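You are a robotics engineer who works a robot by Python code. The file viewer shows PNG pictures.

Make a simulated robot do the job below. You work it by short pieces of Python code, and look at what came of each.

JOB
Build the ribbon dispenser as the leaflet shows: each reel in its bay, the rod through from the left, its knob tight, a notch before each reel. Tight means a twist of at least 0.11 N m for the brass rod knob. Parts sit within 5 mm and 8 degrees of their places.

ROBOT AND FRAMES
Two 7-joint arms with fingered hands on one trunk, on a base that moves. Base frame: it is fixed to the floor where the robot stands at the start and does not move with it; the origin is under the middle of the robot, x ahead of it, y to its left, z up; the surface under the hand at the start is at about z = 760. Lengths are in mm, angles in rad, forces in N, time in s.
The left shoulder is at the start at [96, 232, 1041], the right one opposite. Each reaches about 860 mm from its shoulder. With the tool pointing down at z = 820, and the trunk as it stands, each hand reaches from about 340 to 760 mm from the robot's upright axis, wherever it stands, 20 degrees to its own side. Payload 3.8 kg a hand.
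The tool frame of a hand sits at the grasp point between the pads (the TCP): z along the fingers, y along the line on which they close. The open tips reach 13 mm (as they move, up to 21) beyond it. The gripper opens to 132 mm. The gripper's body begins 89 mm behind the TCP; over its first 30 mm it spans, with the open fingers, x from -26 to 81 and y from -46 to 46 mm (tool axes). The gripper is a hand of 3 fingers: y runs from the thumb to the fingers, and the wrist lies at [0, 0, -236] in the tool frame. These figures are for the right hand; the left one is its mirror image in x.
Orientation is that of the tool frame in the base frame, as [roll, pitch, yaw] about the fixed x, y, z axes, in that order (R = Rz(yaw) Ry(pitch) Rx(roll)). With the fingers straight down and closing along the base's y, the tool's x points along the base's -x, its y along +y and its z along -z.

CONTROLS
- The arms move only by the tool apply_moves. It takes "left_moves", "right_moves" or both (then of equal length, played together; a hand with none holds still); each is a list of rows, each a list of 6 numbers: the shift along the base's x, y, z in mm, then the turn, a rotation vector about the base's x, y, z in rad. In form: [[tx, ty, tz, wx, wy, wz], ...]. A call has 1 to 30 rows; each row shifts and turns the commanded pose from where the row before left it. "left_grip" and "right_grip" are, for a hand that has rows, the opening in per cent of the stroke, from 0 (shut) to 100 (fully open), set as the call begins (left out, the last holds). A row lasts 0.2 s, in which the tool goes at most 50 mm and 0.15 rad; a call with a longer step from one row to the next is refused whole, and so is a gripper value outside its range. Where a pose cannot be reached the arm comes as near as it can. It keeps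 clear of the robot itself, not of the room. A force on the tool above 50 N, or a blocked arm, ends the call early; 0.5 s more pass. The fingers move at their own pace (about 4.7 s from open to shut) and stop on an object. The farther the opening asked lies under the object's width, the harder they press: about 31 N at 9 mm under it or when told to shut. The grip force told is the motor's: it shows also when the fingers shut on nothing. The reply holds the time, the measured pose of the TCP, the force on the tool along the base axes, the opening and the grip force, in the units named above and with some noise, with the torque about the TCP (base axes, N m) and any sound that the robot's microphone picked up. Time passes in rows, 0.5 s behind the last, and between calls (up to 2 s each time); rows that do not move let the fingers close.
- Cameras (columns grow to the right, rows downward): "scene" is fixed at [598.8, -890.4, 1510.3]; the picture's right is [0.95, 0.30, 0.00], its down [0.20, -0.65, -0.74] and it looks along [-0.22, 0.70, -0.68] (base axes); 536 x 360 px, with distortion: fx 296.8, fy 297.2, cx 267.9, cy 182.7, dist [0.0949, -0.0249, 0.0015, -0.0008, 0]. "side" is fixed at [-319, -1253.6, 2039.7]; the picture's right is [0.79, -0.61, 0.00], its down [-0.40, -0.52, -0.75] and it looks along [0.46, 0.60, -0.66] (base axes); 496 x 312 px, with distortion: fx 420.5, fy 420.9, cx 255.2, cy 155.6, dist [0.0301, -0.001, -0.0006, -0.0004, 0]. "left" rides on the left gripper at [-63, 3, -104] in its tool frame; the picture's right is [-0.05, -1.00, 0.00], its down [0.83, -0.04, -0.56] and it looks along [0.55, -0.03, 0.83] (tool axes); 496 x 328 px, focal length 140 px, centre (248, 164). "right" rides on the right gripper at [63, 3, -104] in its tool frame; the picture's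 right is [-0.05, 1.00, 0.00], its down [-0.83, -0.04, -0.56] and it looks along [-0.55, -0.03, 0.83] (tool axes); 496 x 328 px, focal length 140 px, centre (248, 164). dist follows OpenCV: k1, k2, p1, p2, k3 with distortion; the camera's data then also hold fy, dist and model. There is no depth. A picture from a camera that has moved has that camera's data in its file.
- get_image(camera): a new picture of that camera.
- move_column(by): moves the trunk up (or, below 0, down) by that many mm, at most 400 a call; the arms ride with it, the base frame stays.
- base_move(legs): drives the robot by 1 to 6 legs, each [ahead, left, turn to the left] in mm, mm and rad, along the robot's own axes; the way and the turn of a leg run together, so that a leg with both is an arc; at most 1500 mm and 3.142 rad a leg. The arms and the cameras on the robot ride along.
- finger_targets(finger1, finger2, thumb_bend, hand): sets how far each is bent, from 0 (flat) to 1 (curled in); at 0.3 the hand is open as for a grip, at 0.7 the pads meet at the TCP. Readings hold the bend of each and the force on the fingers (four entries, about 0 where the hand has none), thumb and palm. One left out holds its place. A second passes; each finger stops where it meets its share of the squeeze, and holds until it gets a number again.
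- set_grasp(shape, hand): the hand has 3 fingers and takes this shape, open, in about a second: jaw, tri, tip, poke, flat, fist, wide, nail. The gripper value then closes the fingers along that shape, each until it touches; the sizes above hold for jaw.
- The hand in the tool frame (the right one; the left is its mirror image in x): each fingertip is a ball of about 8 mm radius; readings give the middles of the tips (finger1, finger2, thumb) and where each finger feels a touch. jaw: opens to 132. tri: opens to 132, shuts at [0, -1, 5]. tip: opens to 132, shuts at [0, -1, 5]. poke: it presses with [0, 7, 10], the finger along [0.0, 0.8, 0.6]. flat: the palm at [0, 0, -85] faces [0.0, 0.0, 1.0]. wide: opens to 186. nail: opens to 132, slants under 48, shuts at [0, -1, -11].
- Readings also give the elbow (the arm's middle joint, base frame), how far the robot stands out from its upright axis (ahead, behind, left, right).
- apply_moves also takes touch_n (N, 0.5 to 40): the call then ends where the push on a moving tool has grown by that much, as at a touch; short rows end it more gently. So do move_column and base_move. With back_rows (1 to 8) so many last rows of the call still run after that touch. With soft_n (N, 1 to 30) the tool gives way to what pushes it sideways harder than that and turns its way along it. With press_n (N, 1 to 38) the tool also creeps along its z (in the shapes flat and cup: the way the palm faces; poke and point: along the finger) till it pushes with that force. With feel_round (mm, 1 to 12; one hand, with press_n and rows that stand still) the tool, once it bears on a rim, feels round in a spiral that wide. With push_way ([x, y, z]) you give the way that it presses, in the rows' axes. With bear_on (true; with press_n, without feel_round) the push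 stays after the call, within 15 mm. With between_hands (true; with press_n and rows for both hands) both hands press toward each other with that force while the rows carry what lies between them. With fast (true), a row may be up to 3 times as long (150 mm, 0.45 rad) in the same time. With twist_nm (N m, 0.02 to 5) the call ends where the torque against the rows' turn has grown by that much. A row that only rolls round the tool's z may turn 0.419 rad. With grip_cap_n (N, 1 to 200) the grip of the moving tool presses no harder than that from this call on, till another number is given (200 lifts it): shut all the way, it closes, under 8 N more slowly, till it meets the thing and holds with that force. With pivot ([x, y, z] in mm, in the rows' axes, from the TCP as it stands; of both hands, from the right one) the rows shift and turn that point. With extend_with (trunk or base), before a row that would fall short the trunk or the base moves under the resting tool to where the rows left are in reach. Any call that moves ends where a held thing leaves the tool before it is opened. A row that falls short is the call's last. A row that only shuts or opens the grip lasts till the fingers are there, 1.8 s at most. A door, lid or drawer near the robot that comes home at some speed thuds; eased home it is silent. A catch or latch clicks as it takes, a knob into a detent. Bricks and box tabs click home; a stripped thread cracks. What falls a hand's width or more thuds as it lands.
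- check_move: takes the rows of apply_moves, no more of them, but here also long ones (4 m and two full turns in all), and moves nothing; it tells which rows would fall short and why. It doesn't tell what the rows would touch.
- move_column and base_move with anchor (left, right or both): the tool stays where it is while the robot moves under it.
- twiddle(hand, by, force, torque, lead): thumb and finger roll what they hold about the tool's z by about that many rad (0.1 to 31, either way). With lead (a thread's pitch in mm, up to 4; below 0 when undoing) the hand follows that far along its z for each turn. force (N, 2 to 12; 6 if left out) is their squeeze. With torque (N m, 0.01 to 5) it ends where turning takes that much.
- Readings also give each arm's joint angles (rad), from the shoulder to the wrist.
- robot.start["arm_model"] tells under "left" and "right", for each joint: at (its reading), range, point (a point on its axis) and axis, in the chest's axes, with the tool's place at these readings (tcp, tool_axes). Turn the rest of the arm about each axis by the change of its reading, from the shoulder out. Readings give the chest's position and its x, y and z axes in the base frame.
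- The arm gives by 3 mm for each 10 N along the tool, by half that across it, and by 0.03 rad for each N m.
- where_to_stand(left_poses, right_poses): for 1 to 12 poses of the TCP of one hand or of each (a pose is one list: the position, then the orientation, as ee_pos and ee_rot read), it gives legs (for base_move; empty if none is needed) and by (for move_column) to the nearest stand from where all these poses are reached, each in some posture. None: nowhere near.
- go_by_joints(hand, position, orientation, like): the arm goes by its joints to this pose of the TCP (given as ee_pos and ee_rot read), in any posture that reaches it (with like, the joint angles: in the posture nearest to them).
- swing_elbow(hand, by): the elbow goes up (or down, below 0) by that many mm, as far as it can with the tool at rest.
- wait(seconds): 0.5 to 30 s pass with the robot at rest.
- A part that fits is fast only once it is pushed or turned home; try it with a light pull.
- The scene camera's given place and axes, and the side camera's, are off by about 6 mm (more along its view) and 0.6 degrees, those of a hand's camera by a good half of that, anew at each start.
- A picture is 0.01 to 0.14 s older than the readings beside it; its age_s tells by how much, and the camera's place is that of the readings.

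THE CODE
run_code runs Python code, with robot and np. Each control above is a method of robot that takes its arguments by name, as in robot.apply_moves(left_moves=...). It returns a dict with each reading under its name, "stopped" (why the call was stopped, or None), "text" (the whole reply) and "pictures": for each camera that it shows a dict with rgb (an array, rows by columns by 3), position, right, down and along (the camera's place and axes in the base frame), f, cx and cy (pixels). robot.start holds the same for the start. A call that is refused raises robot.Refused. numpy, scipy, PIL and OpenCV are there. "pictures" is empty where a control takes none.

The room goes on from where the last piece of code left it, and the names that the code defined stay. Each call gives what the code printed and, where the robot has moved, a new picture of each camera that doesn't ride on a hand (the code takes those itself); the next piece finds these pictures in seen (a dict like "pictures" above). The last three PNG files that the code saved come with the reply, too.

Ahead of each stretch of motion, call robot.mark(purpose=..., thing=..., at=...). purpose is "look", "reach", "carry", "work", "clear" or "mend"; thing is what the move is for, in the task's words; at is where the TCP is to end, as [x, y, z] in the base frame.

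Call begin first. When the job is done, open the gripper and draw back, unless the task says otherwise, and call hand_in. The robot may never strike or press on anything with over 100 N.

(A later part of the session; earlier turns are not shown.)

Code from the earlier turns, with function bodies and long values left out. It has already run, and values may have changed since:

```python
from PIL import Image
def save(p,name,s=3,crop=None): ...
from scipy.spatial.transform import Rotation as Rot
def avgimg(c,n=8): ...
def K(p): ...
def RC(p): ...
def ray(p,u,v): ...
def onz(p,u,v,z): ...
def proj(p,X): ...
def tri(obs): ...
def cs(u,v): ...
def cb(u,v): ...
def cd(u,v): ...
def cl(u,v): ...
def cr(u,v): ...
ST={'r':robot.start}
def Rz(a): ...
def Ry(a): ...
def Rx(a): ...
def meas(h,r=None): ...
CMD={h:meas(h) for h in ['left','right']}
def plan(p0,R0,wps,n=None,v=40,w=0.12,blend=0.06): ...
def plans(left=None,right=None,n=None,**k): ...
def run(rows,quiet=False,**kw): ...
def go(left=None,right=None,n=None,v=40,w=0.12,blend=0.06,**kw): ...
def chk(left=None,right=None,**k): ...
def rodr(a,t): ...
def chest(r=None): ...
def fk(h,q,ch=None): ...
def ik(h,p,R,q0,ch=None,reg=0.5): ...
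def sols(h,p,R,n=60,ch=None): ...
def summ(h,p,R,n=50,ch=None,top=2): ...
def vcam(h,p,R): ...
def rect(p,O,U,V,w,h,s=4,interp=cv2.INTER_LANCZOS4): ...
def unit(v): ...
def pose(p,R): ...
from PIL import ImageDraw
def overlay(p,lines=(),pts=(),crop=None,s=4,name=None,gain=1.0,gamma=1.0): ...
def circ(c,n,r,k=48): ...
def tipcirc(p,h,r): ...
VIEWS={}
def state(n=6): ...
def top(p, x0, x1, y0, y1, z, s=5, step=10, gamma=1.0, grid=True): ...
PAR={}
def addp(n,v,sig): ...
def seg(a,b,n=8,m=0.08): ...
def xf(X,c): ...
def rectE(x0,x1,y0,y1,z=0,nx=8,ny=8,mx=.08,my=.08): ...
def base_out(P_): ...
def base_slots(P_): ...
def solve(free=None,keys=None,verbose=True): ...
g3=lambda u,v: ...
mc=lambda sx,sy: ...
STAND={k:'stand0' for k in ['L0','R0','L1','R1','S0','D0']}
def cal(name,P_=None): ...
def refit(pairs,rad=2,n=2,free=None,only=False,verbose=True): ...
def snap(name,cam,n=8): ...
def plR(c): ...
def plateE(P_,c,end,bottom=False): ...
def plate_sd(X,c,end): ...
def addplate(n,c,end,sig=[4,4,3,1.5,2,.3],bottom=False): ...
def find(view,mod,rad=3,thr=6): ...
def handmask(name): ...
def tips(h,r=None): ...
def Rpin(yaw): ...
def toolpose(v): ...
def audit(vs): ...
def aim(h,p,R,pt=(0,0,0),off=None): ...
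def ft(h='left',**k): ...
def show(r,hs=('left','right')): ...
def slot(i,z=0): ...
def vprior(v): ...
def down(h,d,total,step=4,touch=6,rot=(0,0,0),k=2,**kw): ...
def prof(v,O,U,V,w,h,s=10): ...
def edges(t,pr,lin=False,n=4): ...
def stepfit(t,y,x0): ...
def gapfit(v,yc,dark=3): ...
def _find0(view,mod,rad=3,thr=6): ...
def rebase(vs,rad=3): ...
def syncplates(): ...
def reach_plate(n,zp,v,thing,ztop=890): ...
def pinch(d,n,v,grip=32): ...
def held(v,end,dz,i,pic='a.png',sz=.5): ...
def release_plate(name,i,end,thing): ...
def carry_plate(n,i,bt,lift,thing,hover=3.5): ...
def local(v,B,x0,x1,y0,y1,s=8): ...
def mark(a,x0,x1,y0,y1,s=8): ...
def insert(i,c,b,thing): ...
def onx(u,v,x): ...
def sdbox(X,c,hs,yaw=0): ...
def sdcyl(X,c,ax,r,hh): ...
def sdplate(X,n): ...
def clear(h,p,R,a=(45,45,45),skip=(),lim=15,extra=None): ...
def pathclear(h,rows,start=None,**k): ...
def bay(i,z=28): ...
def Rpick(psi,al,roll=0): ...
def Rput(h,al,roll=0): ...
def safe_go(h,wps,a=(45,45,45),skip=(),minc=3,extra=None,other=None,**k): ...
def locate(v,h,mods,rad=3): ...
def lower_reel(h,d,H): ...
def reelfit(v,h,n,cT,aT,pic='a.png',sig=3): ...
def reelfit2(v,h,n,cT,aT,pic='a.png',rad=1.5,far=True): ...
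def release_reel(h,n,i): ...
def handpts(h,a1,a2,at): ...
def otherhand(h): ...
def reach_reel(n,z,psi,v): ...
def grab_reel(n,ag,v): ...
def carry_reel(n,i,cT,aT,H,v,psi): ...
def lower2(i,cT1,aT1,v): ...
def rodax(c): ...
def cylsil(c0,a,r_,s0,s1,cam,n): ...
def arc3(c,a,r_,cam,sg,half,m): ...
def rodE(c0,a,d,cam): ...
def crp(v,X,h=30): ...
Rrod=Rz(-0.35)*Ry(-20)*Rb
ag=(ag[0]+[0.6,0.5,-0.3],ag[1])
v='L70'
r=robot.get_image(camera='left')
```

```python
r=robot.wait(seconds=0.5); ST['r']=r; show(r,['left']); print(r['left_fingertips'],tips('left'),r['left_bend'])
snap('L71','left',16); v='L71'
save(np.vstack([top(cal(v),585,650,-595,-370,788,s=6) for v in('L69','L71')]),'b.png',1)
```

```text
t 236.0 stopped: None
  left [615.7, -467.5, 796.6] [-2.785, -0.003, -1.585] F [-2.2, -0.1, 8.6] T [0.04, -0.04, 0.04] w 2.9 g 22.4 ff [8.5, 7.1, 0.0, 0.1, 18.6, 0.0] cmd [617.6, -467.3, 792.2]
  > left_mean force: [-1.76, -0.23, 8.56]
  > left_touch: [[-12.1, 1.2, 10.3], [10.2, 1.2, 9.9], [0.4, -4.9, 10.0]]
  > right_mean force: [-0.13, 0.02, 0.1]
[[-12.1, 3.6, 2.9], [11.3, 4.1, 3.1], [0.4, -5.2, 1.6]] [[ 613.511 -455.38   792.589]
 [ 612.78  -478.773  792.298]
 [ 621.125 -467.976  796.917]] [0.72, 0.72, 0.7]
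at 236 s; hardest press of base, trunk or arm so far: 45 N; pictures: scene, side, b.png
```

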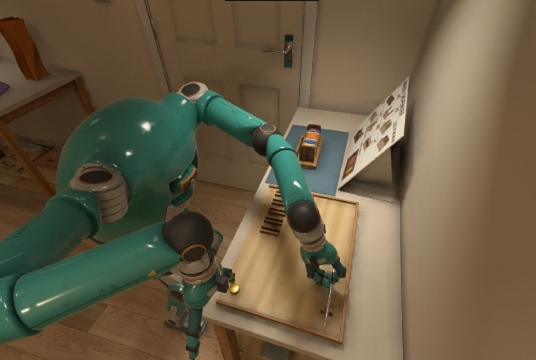

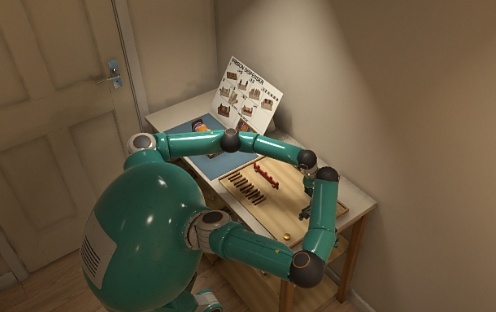

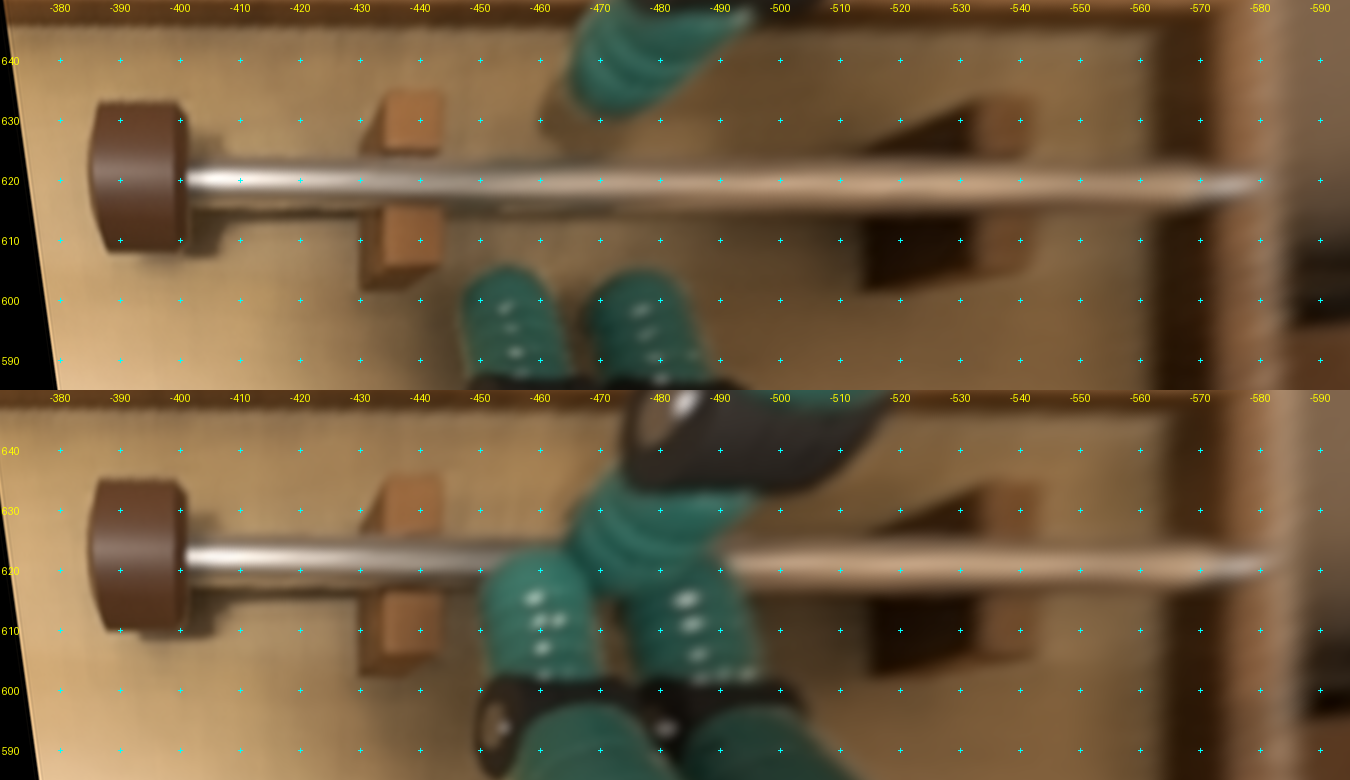

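```python
print([k for k in ST['r']])
for v,p in VIEWS.items():
    if v[0] in 'LR' and 'r' in p:
        h=p['cam']; r=p['r']
        try:
            if max(r[h+'_finger forces'])>2: print(v,r.get(h+'_shape',r.get(h+'_grasp')),r[h+'_fingertips'],[l for l in r['text'].split('\n') if h+'_touch' in l],r[h+'_finger forces'],r[h+'_wrist_force'],r[h+'_bend'])
        except Exception as e: print(v,e)
print(ST['r']['text'])
```

```text
52, 0.48, 0.61]
L20 fingers [[-11.5, 37.0, 8.9], [11.7, 44.1, 5.5], [0.0, -31.6, 7.5]] ['left_touch: [[-10.9, 32.3, 8.8], -, [-0.8, -25.2, 7.3]]'] [12.9, 0.0, 0.0, 0.0, 13.1, 0.1] [-0.4, -0.2, 1.4] [0.52, 0.48, 0.61]
L21 fingers [[-11.5, 37.0, 8.9], [11.7, 44.1, 5.5], [0.0, -31.6, 7.5]] ['left_touch: [[-10.9, 31.2, 8.8], -, [-0.9, -25.2, 6.4]]'] [12.8, 0.0, 0.1, 0.0, 13.1, 0.1] [-0.5, 0.6, 2.8] [0.52, 0.48, 0.61]
L22 fingers [[-11.5, 37.0, 8.9], [11.7, 44.1, 5.5], [0.0, -31.6, 7.5]] ['left_touch: [[-10.1, 31.7, 8.9], -, [-1.2, -25.6, 7.1]]'] [12.8, 0.0, 0.0, 0.0, 12.8, 0.0] [0.5, 0.7, 0.2] [0.52, 0.48, 0.61]
L25 tip [[-12.4, 15.5, 5.8], [12.3, 16.0, 5.5], [0.3, -17.9, 4.2]] ['left_touch: [[-8.9, 14.1, 15.1], -, [-2.7, -21.3, 15.0]]'] [18.8, 0.0, 0.1, 0.1, 1.4, 0.0] [-2.4, -0.1, 20.0] [0.66, 0.65, 0.65]
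L27 fingers [[-12.6, 45.0, 9.1], [12.2, 42.8, 4.6], [0.1, -23.3, 3.6]] ['left_touch: [[-10.7, 40.0, 9.3], -, [-0.8, -17.8, 4.2]]'] [14.1, 0.1, 0.0, 0.0, 19.5, 0.0] [5.1, 0.3, 4.3] [0.47, 0.49, 0.61]
L28 fingers [[-12.8, 47.6, 8.5], [12.2, 42.8, 4.6], [-0.9, -21.1, 3.8]] ['left_touch: [[-10.8, 42.1, 9.4], -, [-0.4, -15.4, 3.9]]'] [15.3, 0.0, 0.0, 0.1, 16.3, 0.0] [1.3, 0.1, -4.0] [0.46, 0.49, 0.62]
L32 tip [[-12.5, 37.6, 6.2], [12.1, 22.8, 4.4], [-0.2, -30.8, 3.6]] ['left_touch: [[-9.9, 33.5, 6.3], -, [-0.9, -24.4, 4.2]]'] [6.9, 0.0, 0.0, 0.0, 6.8, 0.0] [-0.3, 0.0, 1.8] [0.52, 0.62, 0.57]
L33 tip [[-11.3, 36.6, 6.4], [11.3, 22.2, 4.0], [-0.4, -31.8, 3.6]] ['left_touch: [[-10.8, 32.0, 6.2], -, [-1.2, -24.9, 4.1]]'] [8.9, 0.1, 0.1, 0.0, 8.9, 0.0] [-0.2, 0.8, -0.1] [0.52, 0.62, 0.57]
L34 tip [[-11.3, 36.6, 6.4], [11.3, 22.2, 4.0], [-0.4, -31.8, 3.6]] ['left_touch: [[-11.2, 31.9, 6.9], -, [-1.1, -25.7, 3.8]]'] [9.1, 0.1, 0.1, 0.0, 9.3, 0.0] [0.1, -0.2, 0.4] [0.52, 0.62, 0.57]
L36 tip [[-12.4, 38.1, 5.7], [12.3, 21.2, 4.6], [0.0, -30.9, 3.5]] ['left_touch: [[-10.4, 32.2, 5.6], -, [-1.3, -26.1, 4.3]]'] [7.5, 0.0, 0.0, 0.0, 7.3, 0.0] [0.2, -0.3, -0.5] [0.52, 0.62, 0.57]
L37 tip [[-11.7, 36.6, 5.5], [11.9, 21.7, 3.2], [-0.1, -32.4, 4.3]] ['left_touch: [[-11.1, 32.3, 5.5], -, [-1.1, -25.6, 4.0]]'] [9.3, 0.1, 0.0, 0.0, 9.3, 0.0] [-0.1, -0.4, 0.2] [0.52, 0.62, 0.56]
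L38 tip [[-11.7, 36.6, 5.5], [11.9, 21.7, 3.2], [-0.1, -32.4, 4.3]] ['left_touch: [[-11.1, 31.3, 6.9], -, [-0.1, -25.1, 4.2]]'] [9.3, 0.0, 0.0, 0.0, 9.4, 0.0] [0.6, 0.1, 0.1] [0.52, 0.62, 0.56]
L39 tip [[-11.7, 36.6, 5.5], [11.9, 21.7, 3.2], [-0.1, -32.4, 4.3]] ['left_touch: [[-10.3, 31.5, 6.1], -, [-1.3, -25.0, 4.1]]'] [9.2, 0.1, 0.1, 0.1, 9.7, 0.1] [0.5, -0.5, 2.2] [0.52, 0.62, 0.56]
L41 tip [[-12.3, 38.0, 6.4], [11.0, 21.8, 3.7], [0.3, -30.9, 3.9]] ['left_touch: [[-10.1, 33.8, 5.0], -, [-1.4, -25.0, 4.2]]'] [6.6, 0.0, 0.0, 0.0, 6.5, 0.1] [-0.1, -0.1, 1.4] [0.52, 0.62, 0.56]
L42 tip [[-11.9, 37.4, 4.8], [12.7, 20.8, 2.6], [-0.2, -32.0, 3.9]] ['left_touch: [[-10.8, 32.4, 5.3], -, [-1.0, -24.5, 3.6]]'] [9.2, 0.0, 0.0, 0.0, 9.1, 0.0] [-0.3, 0.3, -0.6] [0.52, 0.63, 0.56]
L44 tip [[-11.5, 36.9, 5.7], [12.2, 22.2, 4.2], [0.1, -32.2, 5.0]] ['left_touch: [[-9.7, 31.4, 5.7], -, [-0.6, -24.6, 4.3]]'] [8.1, 0.0, 0.0, 0.0, 7.7, 0.1] [-0.3, -0.2, 0.6] [0.52, 0.62, 0.56]
L45 tip [[-11.5, 36.9, 5.7], [11.7, 20.5, 3.0], [0.1, -32.2, 5.0]] ['left_touch: [[-10.7, 32.1, 5.5], -, [-1.1, -26.4, 3.4]]'] [10.5, 0.0, 0.1, 0.0, 10.5, 0.0] [0.9, 0.4, -0.5] [0.52, 0.64, 0.56]
L46 tip [[-11.5, 36.9, 5.7], [11.7, 20.5, 3.0], [0.1, -32.2, 5.0]] ['left_touch: [[-11.8, 32.0, 5.9], -, [-0.8, -26.0, 3.5]]'] [10.5, 0.0, 0.0, 0.0, 10.5, 0.1] [-0.4, -0.5, -0.2] [0.52, 0.64, 0.56]
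L48 tip [[-11.2, 32.3, 4.9], [11.5, 32.9, 4.9], [0.7, -33.2, 4.2]] ['left_touch: [[-10.1, 27.8, 2.5], [10.6, 27.3, 5.5], [-0.1, -26.6, 3.8]]'] [10.1, 10.4, 0.1, 0.0, 20.6, 0.0] [-0.3, 0.0, -1.4] [0.55, 0.55, 0.55]
L49 tip [[-11.2, 32.3, 4.9], [11.5, 32.9, 4.9], [0.7, -33.2, 4.2]] ['left_touch: [[-10.5, 26.7, 4.7], [10.5, 26.7, 5.5], [-0.4, -26.9, 3.7]]'] [9.5, 9.2, 0.0, 0.0, 18.9, 0.0] [0.8, 0.2, -0.1] [0.56, 0.55, 0.55]
L50 tip [[-11.2, 32.3, 4.9], [11.5, 32.9, 4.9], [0.7, -33.2, 4.2]] ['left_touch: [[-10.0, 26.7, 3.9], [10.9, 27.6, 6.3], [-0.7, -28.0, 4.1]]'] [9.5, 9.6, 0.0, 0.0, 18.9, 0.0] [-0.7, 0.4, 0.3] [0.56, 0.55, 0.55]
L53 tip [[-11.7, 46.1, 5.1], [11.5, 45.9, 4.9], [-0.6, -46.7, 4.3]] ['left_touch: [-, -, [4.8, -53.3, 13.4]]'] [0.0, 0.1, 0.0, 0.0, 4.1, 0.0] [1.4, 0.8, 5.2] [0.47, 0.47, 0.48]
L54 fingers [[-11.7, 52.1, 4.7], [12.6, 37.8, 5.7], [0.3, -29.6, 3.1]] ['left_touch: [-, [11.3, 31.9, 4.7], [1.7, -26.1, 5.9]]'] [0.1, 13.3, 0.0, 0.0, 16.8, 0.1] [-1.6, 0.7, 4.6] [0.43, 0.52, 0.57]
L55 fingers [[-11.7, 52.1, 4.7], [11.4, 35.5, 5.8], [-0.1, -29.9, 3.6]] ['left_touch: [-, [10.9, 30.3, 6.6], [1.1, -23.6, 3.6]]'] [0.0, 12.3, 0.0, 0.0, 12.2, 0.1] [0.0, 0.1, -0.1] [0.43, 0.53, 0.57]
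L56 fingers [[-11.7, 52.1, 4.7], [11.4, 35.5, 5.8], [0.1, -31.0, 4.1]] ['left_touch: [-, [10.6, 29.9, 6.3], [0.7, -24.4, 4.0]]'] [0.1, 12.2, 0.0, 0.0, 12.3, 0.1] [0.3, -0.3, 1.2] [0.43, 0.54, 0.56]
L58 fingers [[-12.2, 53.0, 1.5], [11.7, 37.9, 5.8], [-0.5, -27.4, 3.0]] ['left_touch: [-, [10.0, 32.6, 5.7], [0.4, -20.5, 3.4]]'] [0.1, 13.4, 0.1, 0.0, 13.4, 0.0] [1.0, -0.5, -0.6] [0.43, 0.52, 0.58]
L59 fingers [[-11.7, 54.2, 1.8], [11.7, 37.9, 5.8], [-0.7, -27.4, 2.8]] ['left_touch: [-, [10.7, 32.8, 5.8], [0.8, -20.3, 2.3]]'] [0.0, 13.2, 0.1, 0.0, 13.1, 0.0] [-0.4, -0.6, -1.2] [0.43, 0.52, 0.58]
L60 fingers [[-11.7, 54.2, 1.8], [11.7, 37.9, 5.8], [-0.7, -27.4, 2.8]] ['left_touch: [-, [10.0, 33.1, 6.0], [1.0, -20.2, 3.3]]'] [0.0, 13.3, 0.0, 0.0, 13.3, 0.0] [-0.4, -0.3, 0.8] [0.43, 0.52, 0.58]
L64 fingers [[-12.2, 50.5, 1.6], [12.0, 38.1, 6.4], [0.1, -27.8, 3.1]] ['left_touch: [-, [10.3, 33.0, 6.3], [0.3, -22.0, 3.2]]'] [0.0, 11.8, 0.1, 0.1, 11.8, 0.1] [0.3, 0.0, 0.4] [0.44, 0.52, 0.57]
L65 fingers [[-12.2, 52.9, -0.2], [12.0, 38.1, 6.4], [0.1, -27.8, 3.1]] ['left_touch: [-, [10.0, 33.3, 5.6], [0.7, -22.0, 2.3]]'] [0.0, 11.8, 0.0, 0.0, 11.7, 0.0] [-0.6, -1.3, 0.2] [0.43, 0.52, 0.57]
L66 fingers [[-12.2, 52.9, -0.2], [12.0, 37.3, 5.0], [0.1, -27.8, 3.1]] ['left_touch: [-, [9.9, 31.9, 6.0], [1.3, -21.8, 3.2]]'] [0.1, 12.1, 0.1, 0.0, 12.1, 0.1] [0.5, -0.1, -0.7] [0.43, 0.52, 0.57]
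L70 tip [[-11.5, 6.7, 3.9], [12.3, 6.7, 3.7], [0.1, -8.9, 2.0]] ['left_touch: [[-11.7, 2.2, 7.3], [12.3, 2.7, 7.5], [-0.3, -5.5, 6.8]]'] [6.5, 6.4, 0.0, 0.1, 15.0, 0.0] [-3.2, 0.9, 11.5] [0.71, 0.71, 0.68]
L71 tip [[-12.1, 3.6, 2.9], [11.3, 4.1, 3.1], [0.4, -5.2, 1.6]] ['left_touch: [[-12.1, 1.2, 10.3], [10.2, 1.2, 9.9], [0.4, -4.9, 10.0]]'] [8.5, 7.1, 0.0, 0.1, 18.6, 0.0] [-2.2, -0.1, 8.6] [0.72, 0.72, 0.7]
time: 236.0
left_ee_pos: [615.7, -467.5, 796.6]
left_ee_rot: [-2.785, -0.003, -1.585]
left_wrist_force: [-2.2, -0.1, 8.6]
left_mean force: [-1.76, -0.23, 8.56]
left_wrist_torque: [0.04, -0.04, 0.04]
left_width: 2.9
left_grasp_force: 22.4
left_shape: tip
left_bend: [0.72, 0.72, 0.7]
left_finger forces: [8.5, 7.1, 0.0, 0.1, 18.6, 0.0]
left_fingertips: [[-12.1, 3.6, 2.9], [11.3, 4.1, 3.1], [0.4, -5.2, 1.6]]
left_touch: [[-12.1, 1.2, 10.3], [10.2, 1.2, 9.9], [0.4, -4.9, 10.0]]
left_joint angles: [2.121, 0.115, -1.29, 0.768, -1.943, 1.393, 1.115]
left_elbow: [371.8, -213.4, 1024.5]
right_ee_pos: [398.0, -679.6, 930.0]
right_ee_rot: [-3.14, -0.001, -3.137]
right_wrist_force: [-0.2, -0.8, 0.2]
right_mean force: [-0.13, 0.02, 0.1]
right_wrist_torque: [-0.01, -0.02, 0.02]
right_width: 132.0
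right_grasp_force: 0.1
right_shape: jaw
right_bend: [0.3, 0.3, 0.3]
right_finger forces: [0.0, 0.0, 0.0, 0.1, 0.1, 0.0]
right_fingertips: [[12.5, 74.0, 4.8], [-11.9, 74.1, 5.5], [0.9, -74.0, 4.0]]
right_joint angles: [2.007, 1.859, -1.19, 2.065, 1.922, -1.674, -0.857]
right_elbow: [158.7, -852.1, 1124.4]
trunk travel left (down, up): [-331.0, 150.0]
robot x, y, heading: [-20.1, -314.0, 0.004]
stands out: [674.0, 282.0, 315.0, 609.0]
chest position: [30.7, -316.5, 1031.3]
chest axes: [[0.8626, 0.0023, -0.5058], [-0.0028, 1.0, -0.0001], [0.5058, 0.0015, 0.8626]]
hardest press of base, trunk or arm so far: 45 N
stops so far: 1
at 236 s; hardest press of base, trunk or arm so far: 45 N; pictures: none, as the robot has not moved
```

```python
zt=Rrod.apply([0,0,1]); d=zt*4.7
robot.mark(purpose='mend',thing='rod',at=(CMD['left'][0]+d).round().tolist())
r=run({'left_moves':[[0]*6]*3+[[*map(float,d/3),0,0,0]]*3},left_grip=10); print(r['left_fingertips'],tips('left'))
snap('L72','left',16)
def tview(v,h='left'): return dict(vcam(h,[0,0,0],Rot.identity()),rgb=VIEWS[v]['rgb'])
def trect(v,z,s=6,x0=-90,x1=130,hw=25,gamma=.8):
    a=rect(tview(v),[x0,-hw,z],[1,0,0],[0,1,0],x1-x0,2*hw,s); im=Image.fromarray((255*(a/255)**gamma).astype(np.uint8)); d=ImageDraw.Draw(im)
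    for x in range(x0,x1,10):
        d.text(((x-x0)*s-6,2),str(x),fill=(255,255,0))
        for y in range(-20,21,10):
            u,w=(x-x0)*s,(y+hw)*s; d.line([u-2,w,u+2,w],fill=(0,255,255)); d.line([u,w-2,u,w+2],fill=(0,255,255))
    return np.array(im)
save(np.vstack([trect('L68',50.5),trect('L69',7.7),trect('L71',12.6),trect('L72',3)]),'b.png',1)
```

```text
t 239.5 stopped: None
  left [617.9, -466.3, 787.0] [-2.788, 0.001, -1.584] F [0.1, 0.1, 0.5] T [-0.01, -0.01, 0.01] w 14.7 g 0.0 ff [0.0, 0.1, 0.0, 0.0, 0.0, 0.0] cmd [619.2, -467.3, 787.7]
[[-11.7, 15.5, 4.9], [11.6, 14.7, 4.6], [1.1, -15.4, 3.8]] [[ 605.211 -454.421  777.048]
 [ 605.55  -477.729  777.583]
 [ 633.647 -467.61   788.767]]
at 240 s; hardest press of base, trunk or arm so far: 45 N; pictures: scene, side, b.png
```

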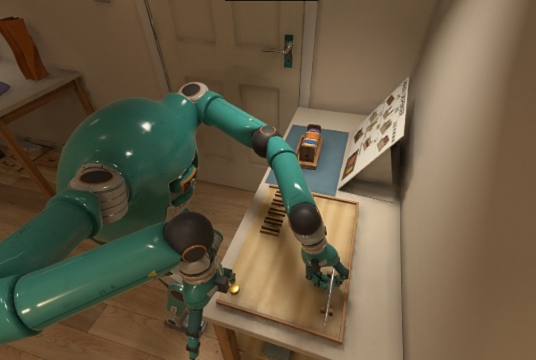

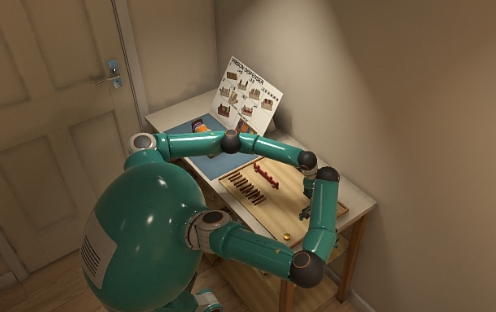

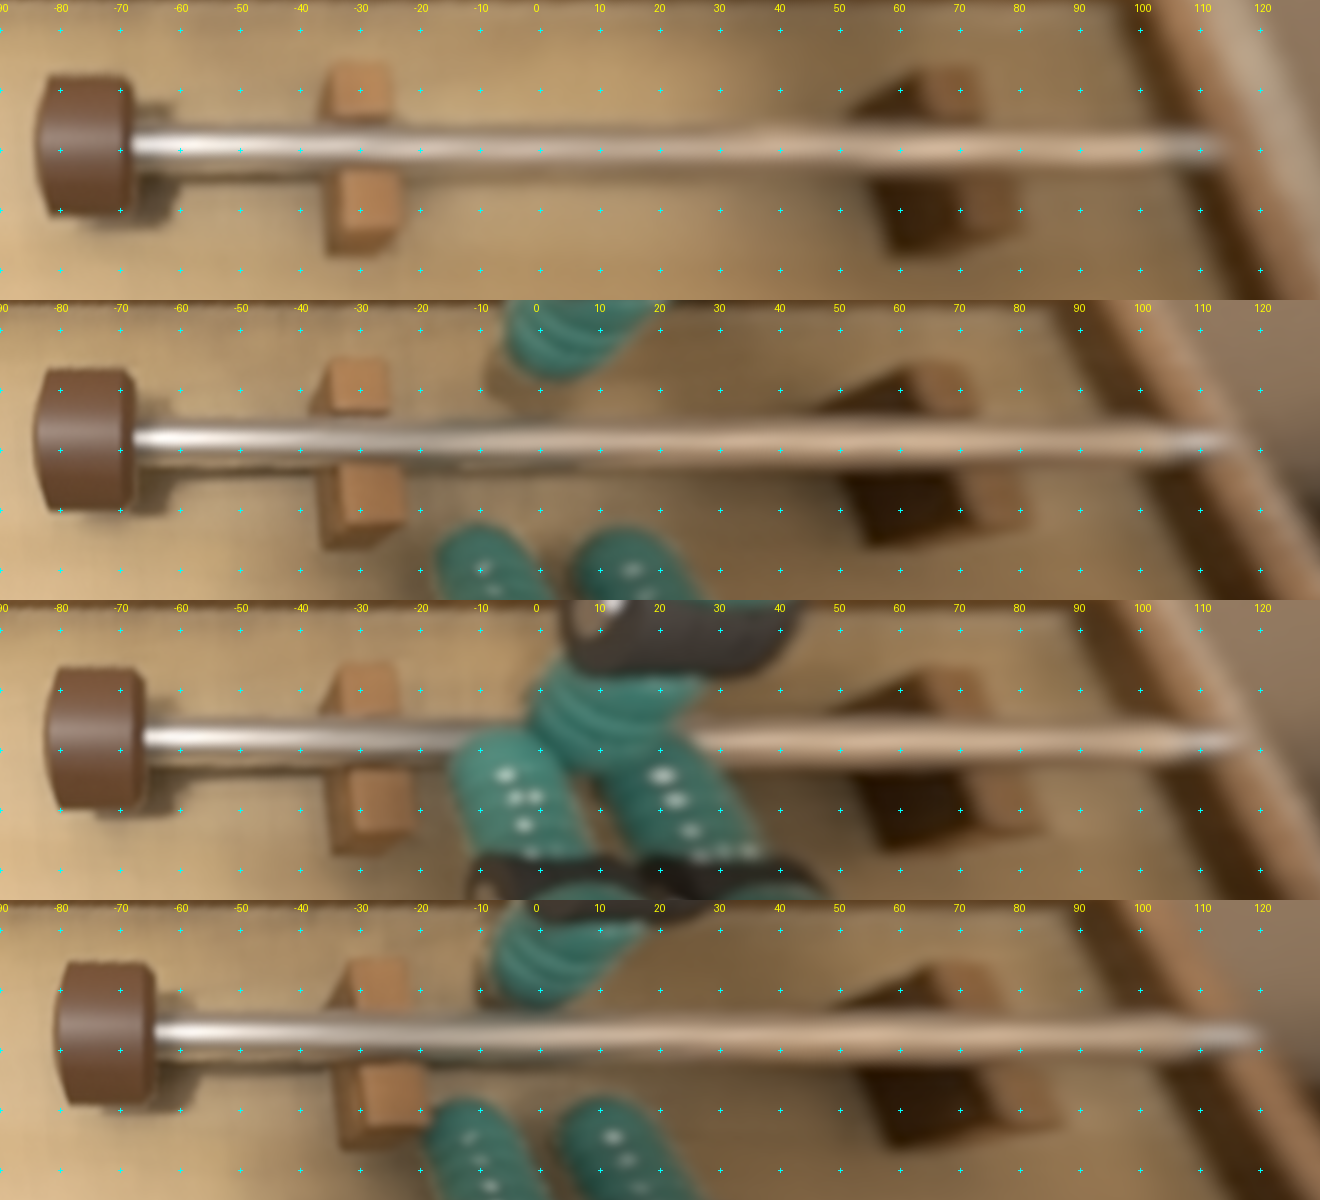

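```python
d=Rrod.apply([0,-1.3,-0.2])
r=run({'left_moves':[[*map(float,d),0,0,0]]+[[0]*6]*5},left_grip=0,grip_cap_n=11); print(r['left_fingertips'],tips('left'))
snap('L73','left',16)
save(np.vstack([trect('L72',3),trect('L73',3)]),'b.png',1)
```

```text
t 241.2 stopped: None
  left [619.3, -467.6, 786.4] [-2.788, 0.001, -1.584] F [-0.1, 0.4, -0.5] T [0.0, 0.0, 0.02] w 0.0 g 1.3 ff [0.0, 0.0, 0.1, 0.0, 0.0, 0.0] cmd [620.3, -467.3, 788.4]
  > left_mean force: [0.0, 0.36, -0.15]
  > right_mean force: [0.07, -0.11, 0.03]
[[-11.9, 5.8, 4.2], [11.7, 4.7, 5.0], [-0.3, -6.0, 3.5]] [[ 615.471 -455.642  780.463]
 [ 616.468 -479.257  780.07 ]
 [ 626.144 -467.389  785.194]]
at 241 s; hardest press of base, trunk or arm so far: 45 N; pictures: scene, side, b.png
```

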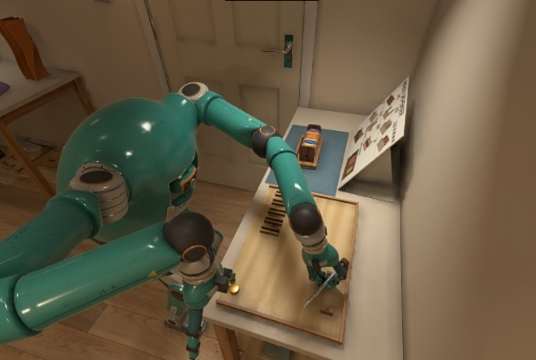

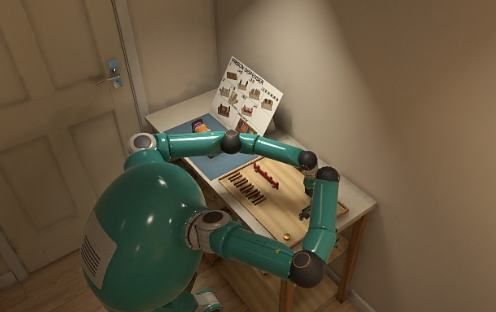

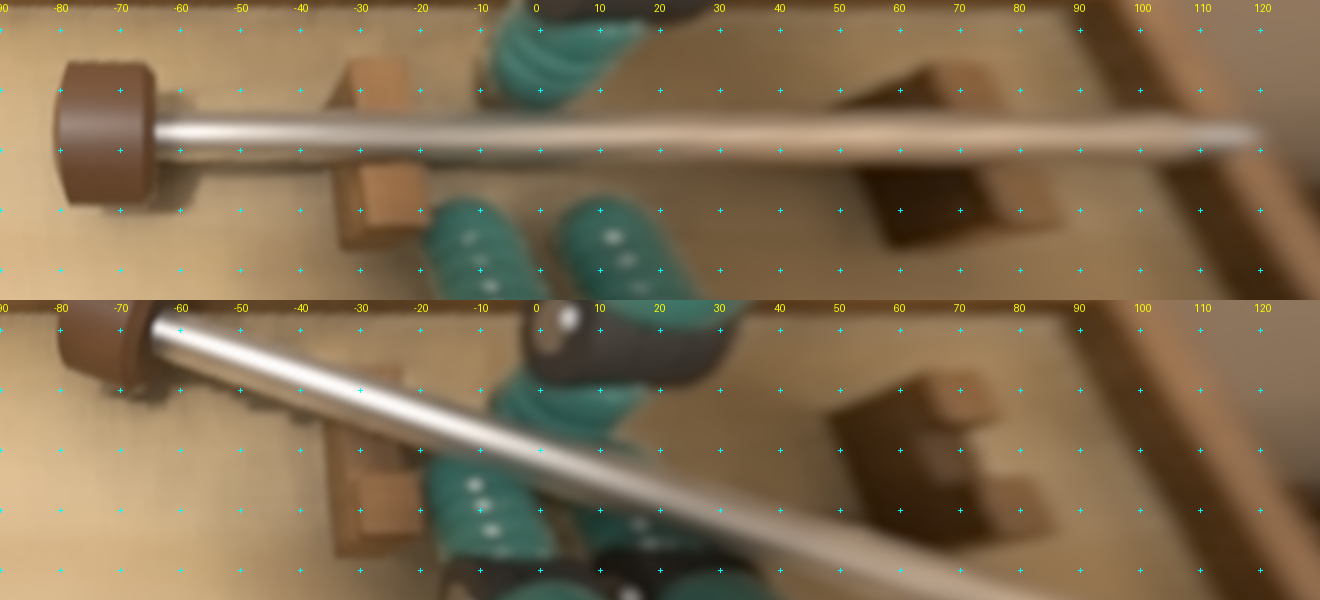

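```python
snap('L74','left',16); snap('S74','scene',16); snap('R6','right',8)
save(VIEWS['L74'],'a.png',3); save(VIEWS['S74'],'b.png',8,crop=(270,220,380,345)); save(VIEWS['R6'],'c.png',2)
```

```text
at 241 s; hardest press of base, trunk or arm so far: 45 N; pictures: a.png, b.png, c.png
```

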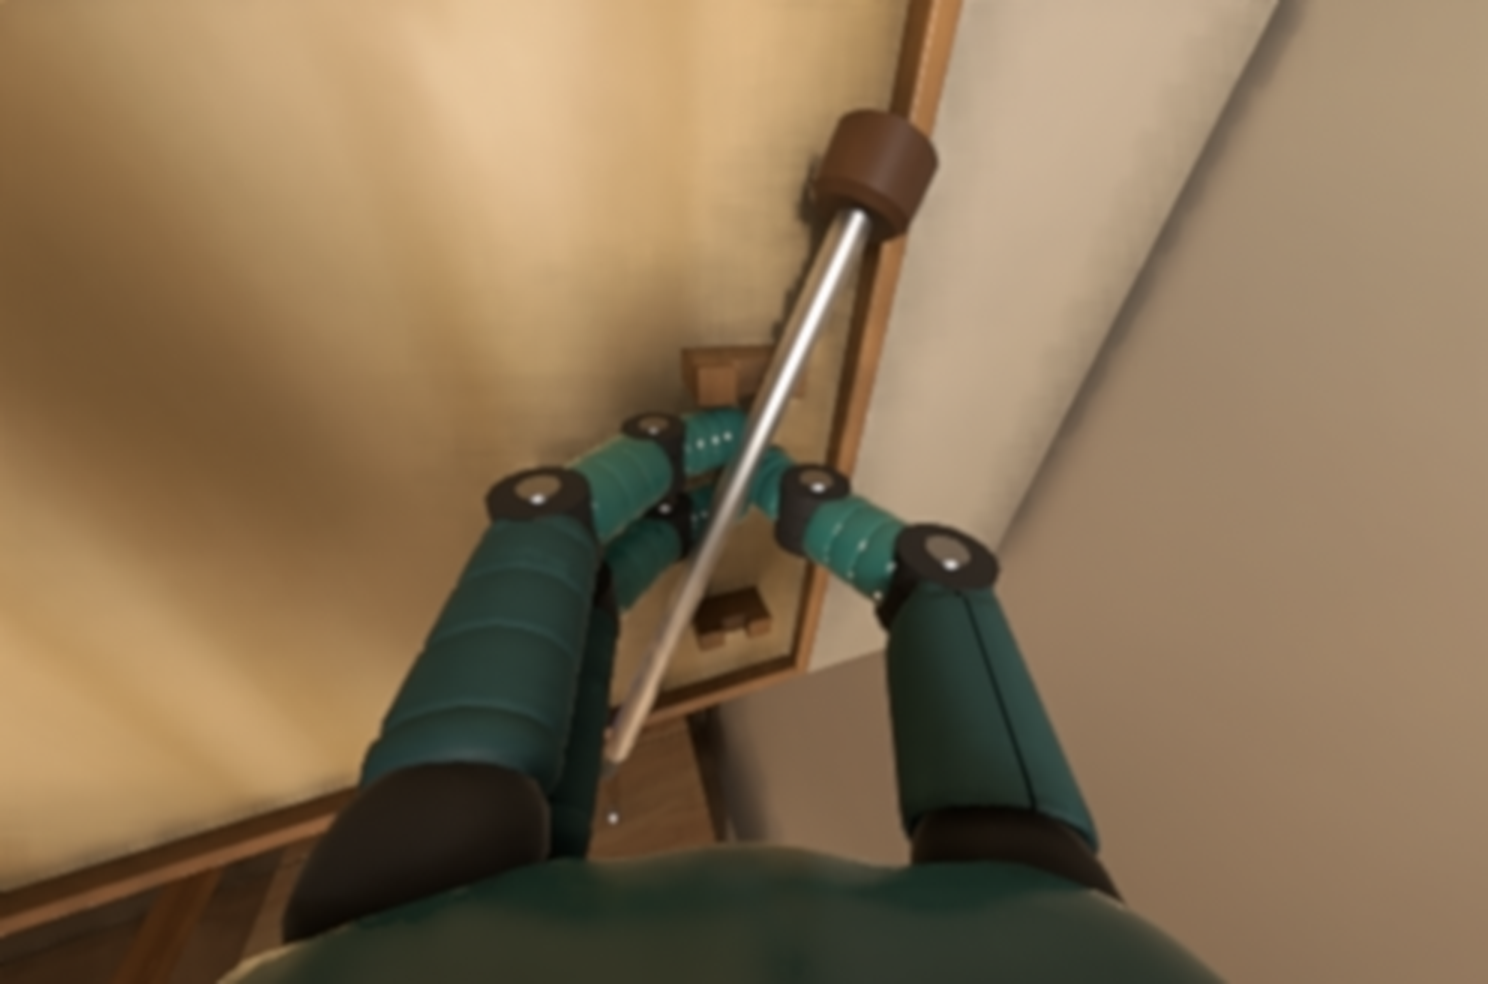

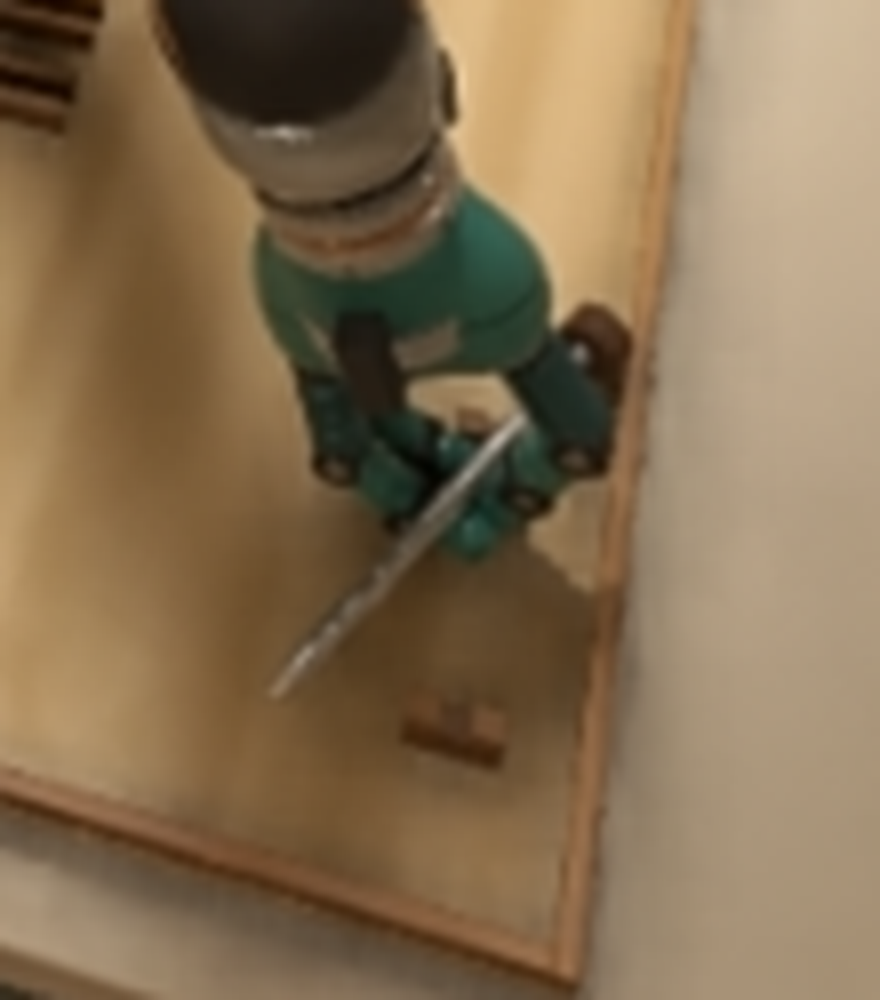

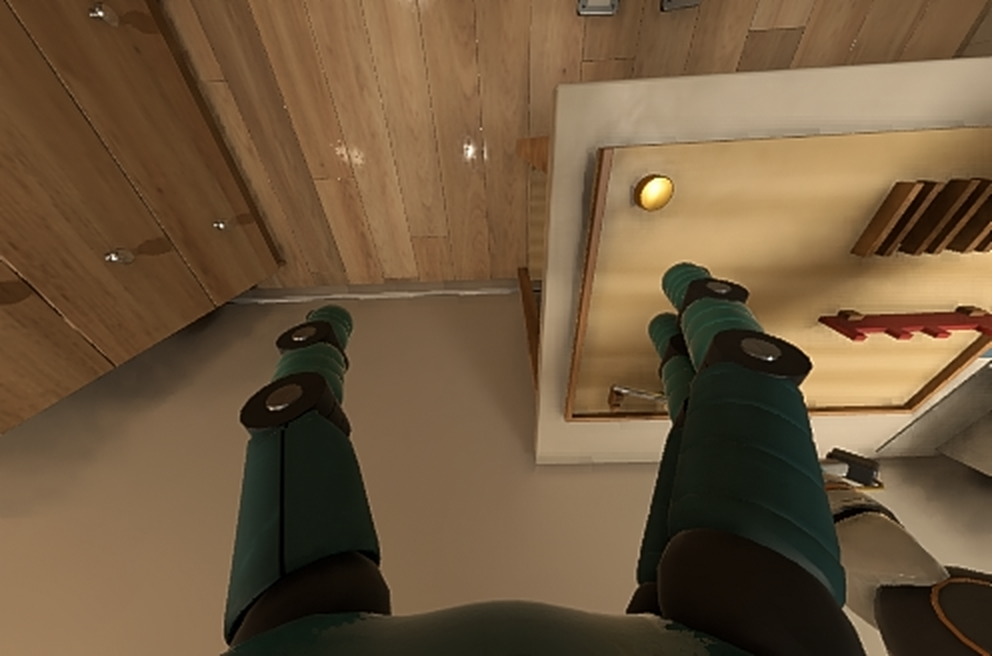

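```python
print(STAND.keys() if len(STAND)<12 else list(STAND)[-8:])
L,S_,R6=cal('L74'),cal('S74'),cal('R6')
tip=tri([(L,607/3,777/3),(S_,270+268/8-.5,220+703/8-.5),(R6,610/2,387/2)]); print(tip)
hd=tri([(L,859/3,217/3),(S_,270+583/8-.5,220+352/8-.5)]); print(hd)
print(np.linalg.norm(tip[0]-hd[0]),unit(tip[0]-hd[0]))
print(tri([(L,607/3,777/3),(S_,270+268/8-.5,220+703/8-.5)]))
save(np.hstack([overlay(R6,[],crop=(285,175,345,215),s=12,gamma=.7),overlay(cal('L73'),[],crop=(180,20,330,260),s=2),overlay(L,[],crop=(180,20,330,260),s=2)]),'a.png',1)
snap('D74','side',16); save(VIEWS['D74'],'b.png',10,crop=(270,160,350,230))
```

```text
dict_keys(['L0', 'R0', 'L1', 'R1', 'S0', 'D0'])
(array([ 566.29 , -565.709,  809.632]), [array([-0.2,  0.8]), array([0.4, 0.1]), array([ 0.1, -0.4])])
(array([ 643.235, -403.678,  787.509]), [array([-0.3,  0.2]), array([ 0.1, -0. ])])
180.73139372845625 [-0.426 -0.897  0.122]
(array([ 565.963, -565.462,  809.082]), [array([-0.6,  0.2]), array([0.2, 0.1])])
at 241 s; hardest press of base, trunk or arm so far: 45 N; pictures: a.png, b.png
```

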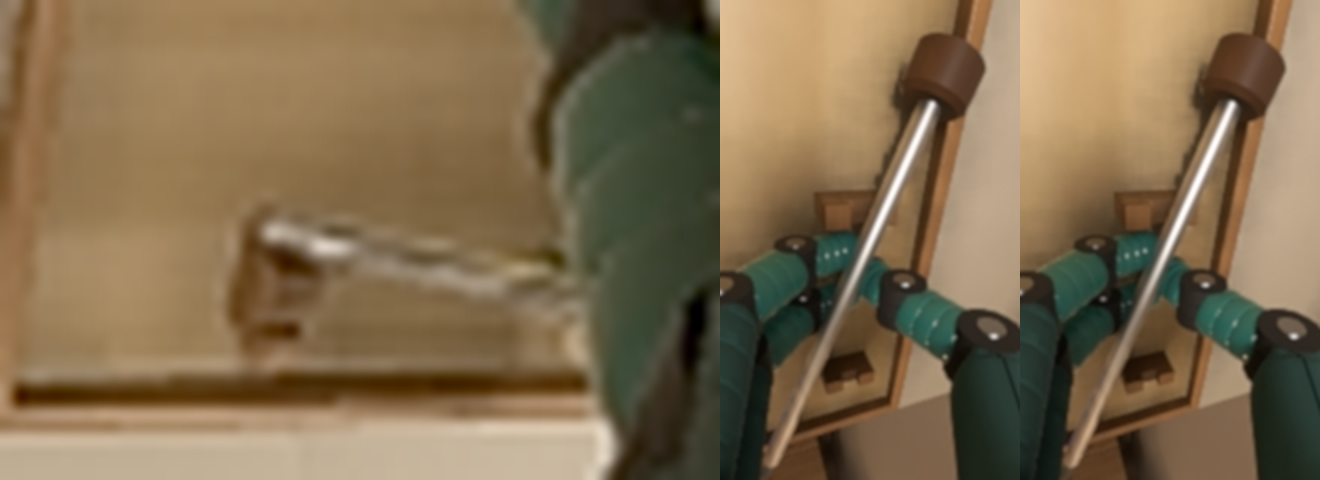

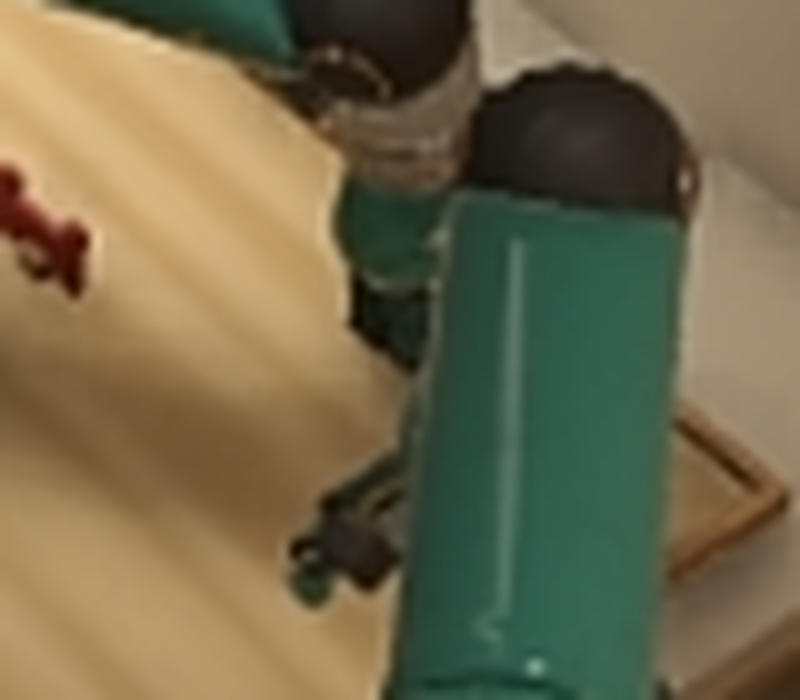

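```python
r=robot.wait(seconds=1.0); ST['r']=r; show(r,['left']); print(r['left_fingertips'],tips('left'),r['left_bend'])
snap('L75','left',8); snap('S75','scene',16); snap('R7','right',8)
save(VIEWS['L75'],'a.png',3); save(VIEWS['S75'],'b.png',8,crop=(270,220,380,345))
```

```text
t 242.3 stopped: None
  left [619.3, -467.5, 786.4] [-2.788, 0.001, -1.584] F [0.7, -0.1, 0.0] T [-0.03, 0.03, 0.0] w 0.0 g 10.8 ff [0.0, 0.0, 0.0, 0.0, 0.1, 0.0] cmd [620.3, -467.3, 788.4]
  > left_mean force: [0.15, -0.2, 0.13]
  > right_mean force: [0.29, 0.14, 0.14]
[[-12.7, 3.0, 3.9], [11.5, 1.3, 4.7], [-0.2, -4.0, 2.9]] [[ 618.004 -454.777  781.715]
 [ 619.556 -479.     781.529]
 [ 624.059 -467.361  785.065]] [0.72, 0.72, 0.71]
at 242 s; hardest press of base, trunk or arm so far: 45 N; pictures: scene, side, a.png, b.png
```

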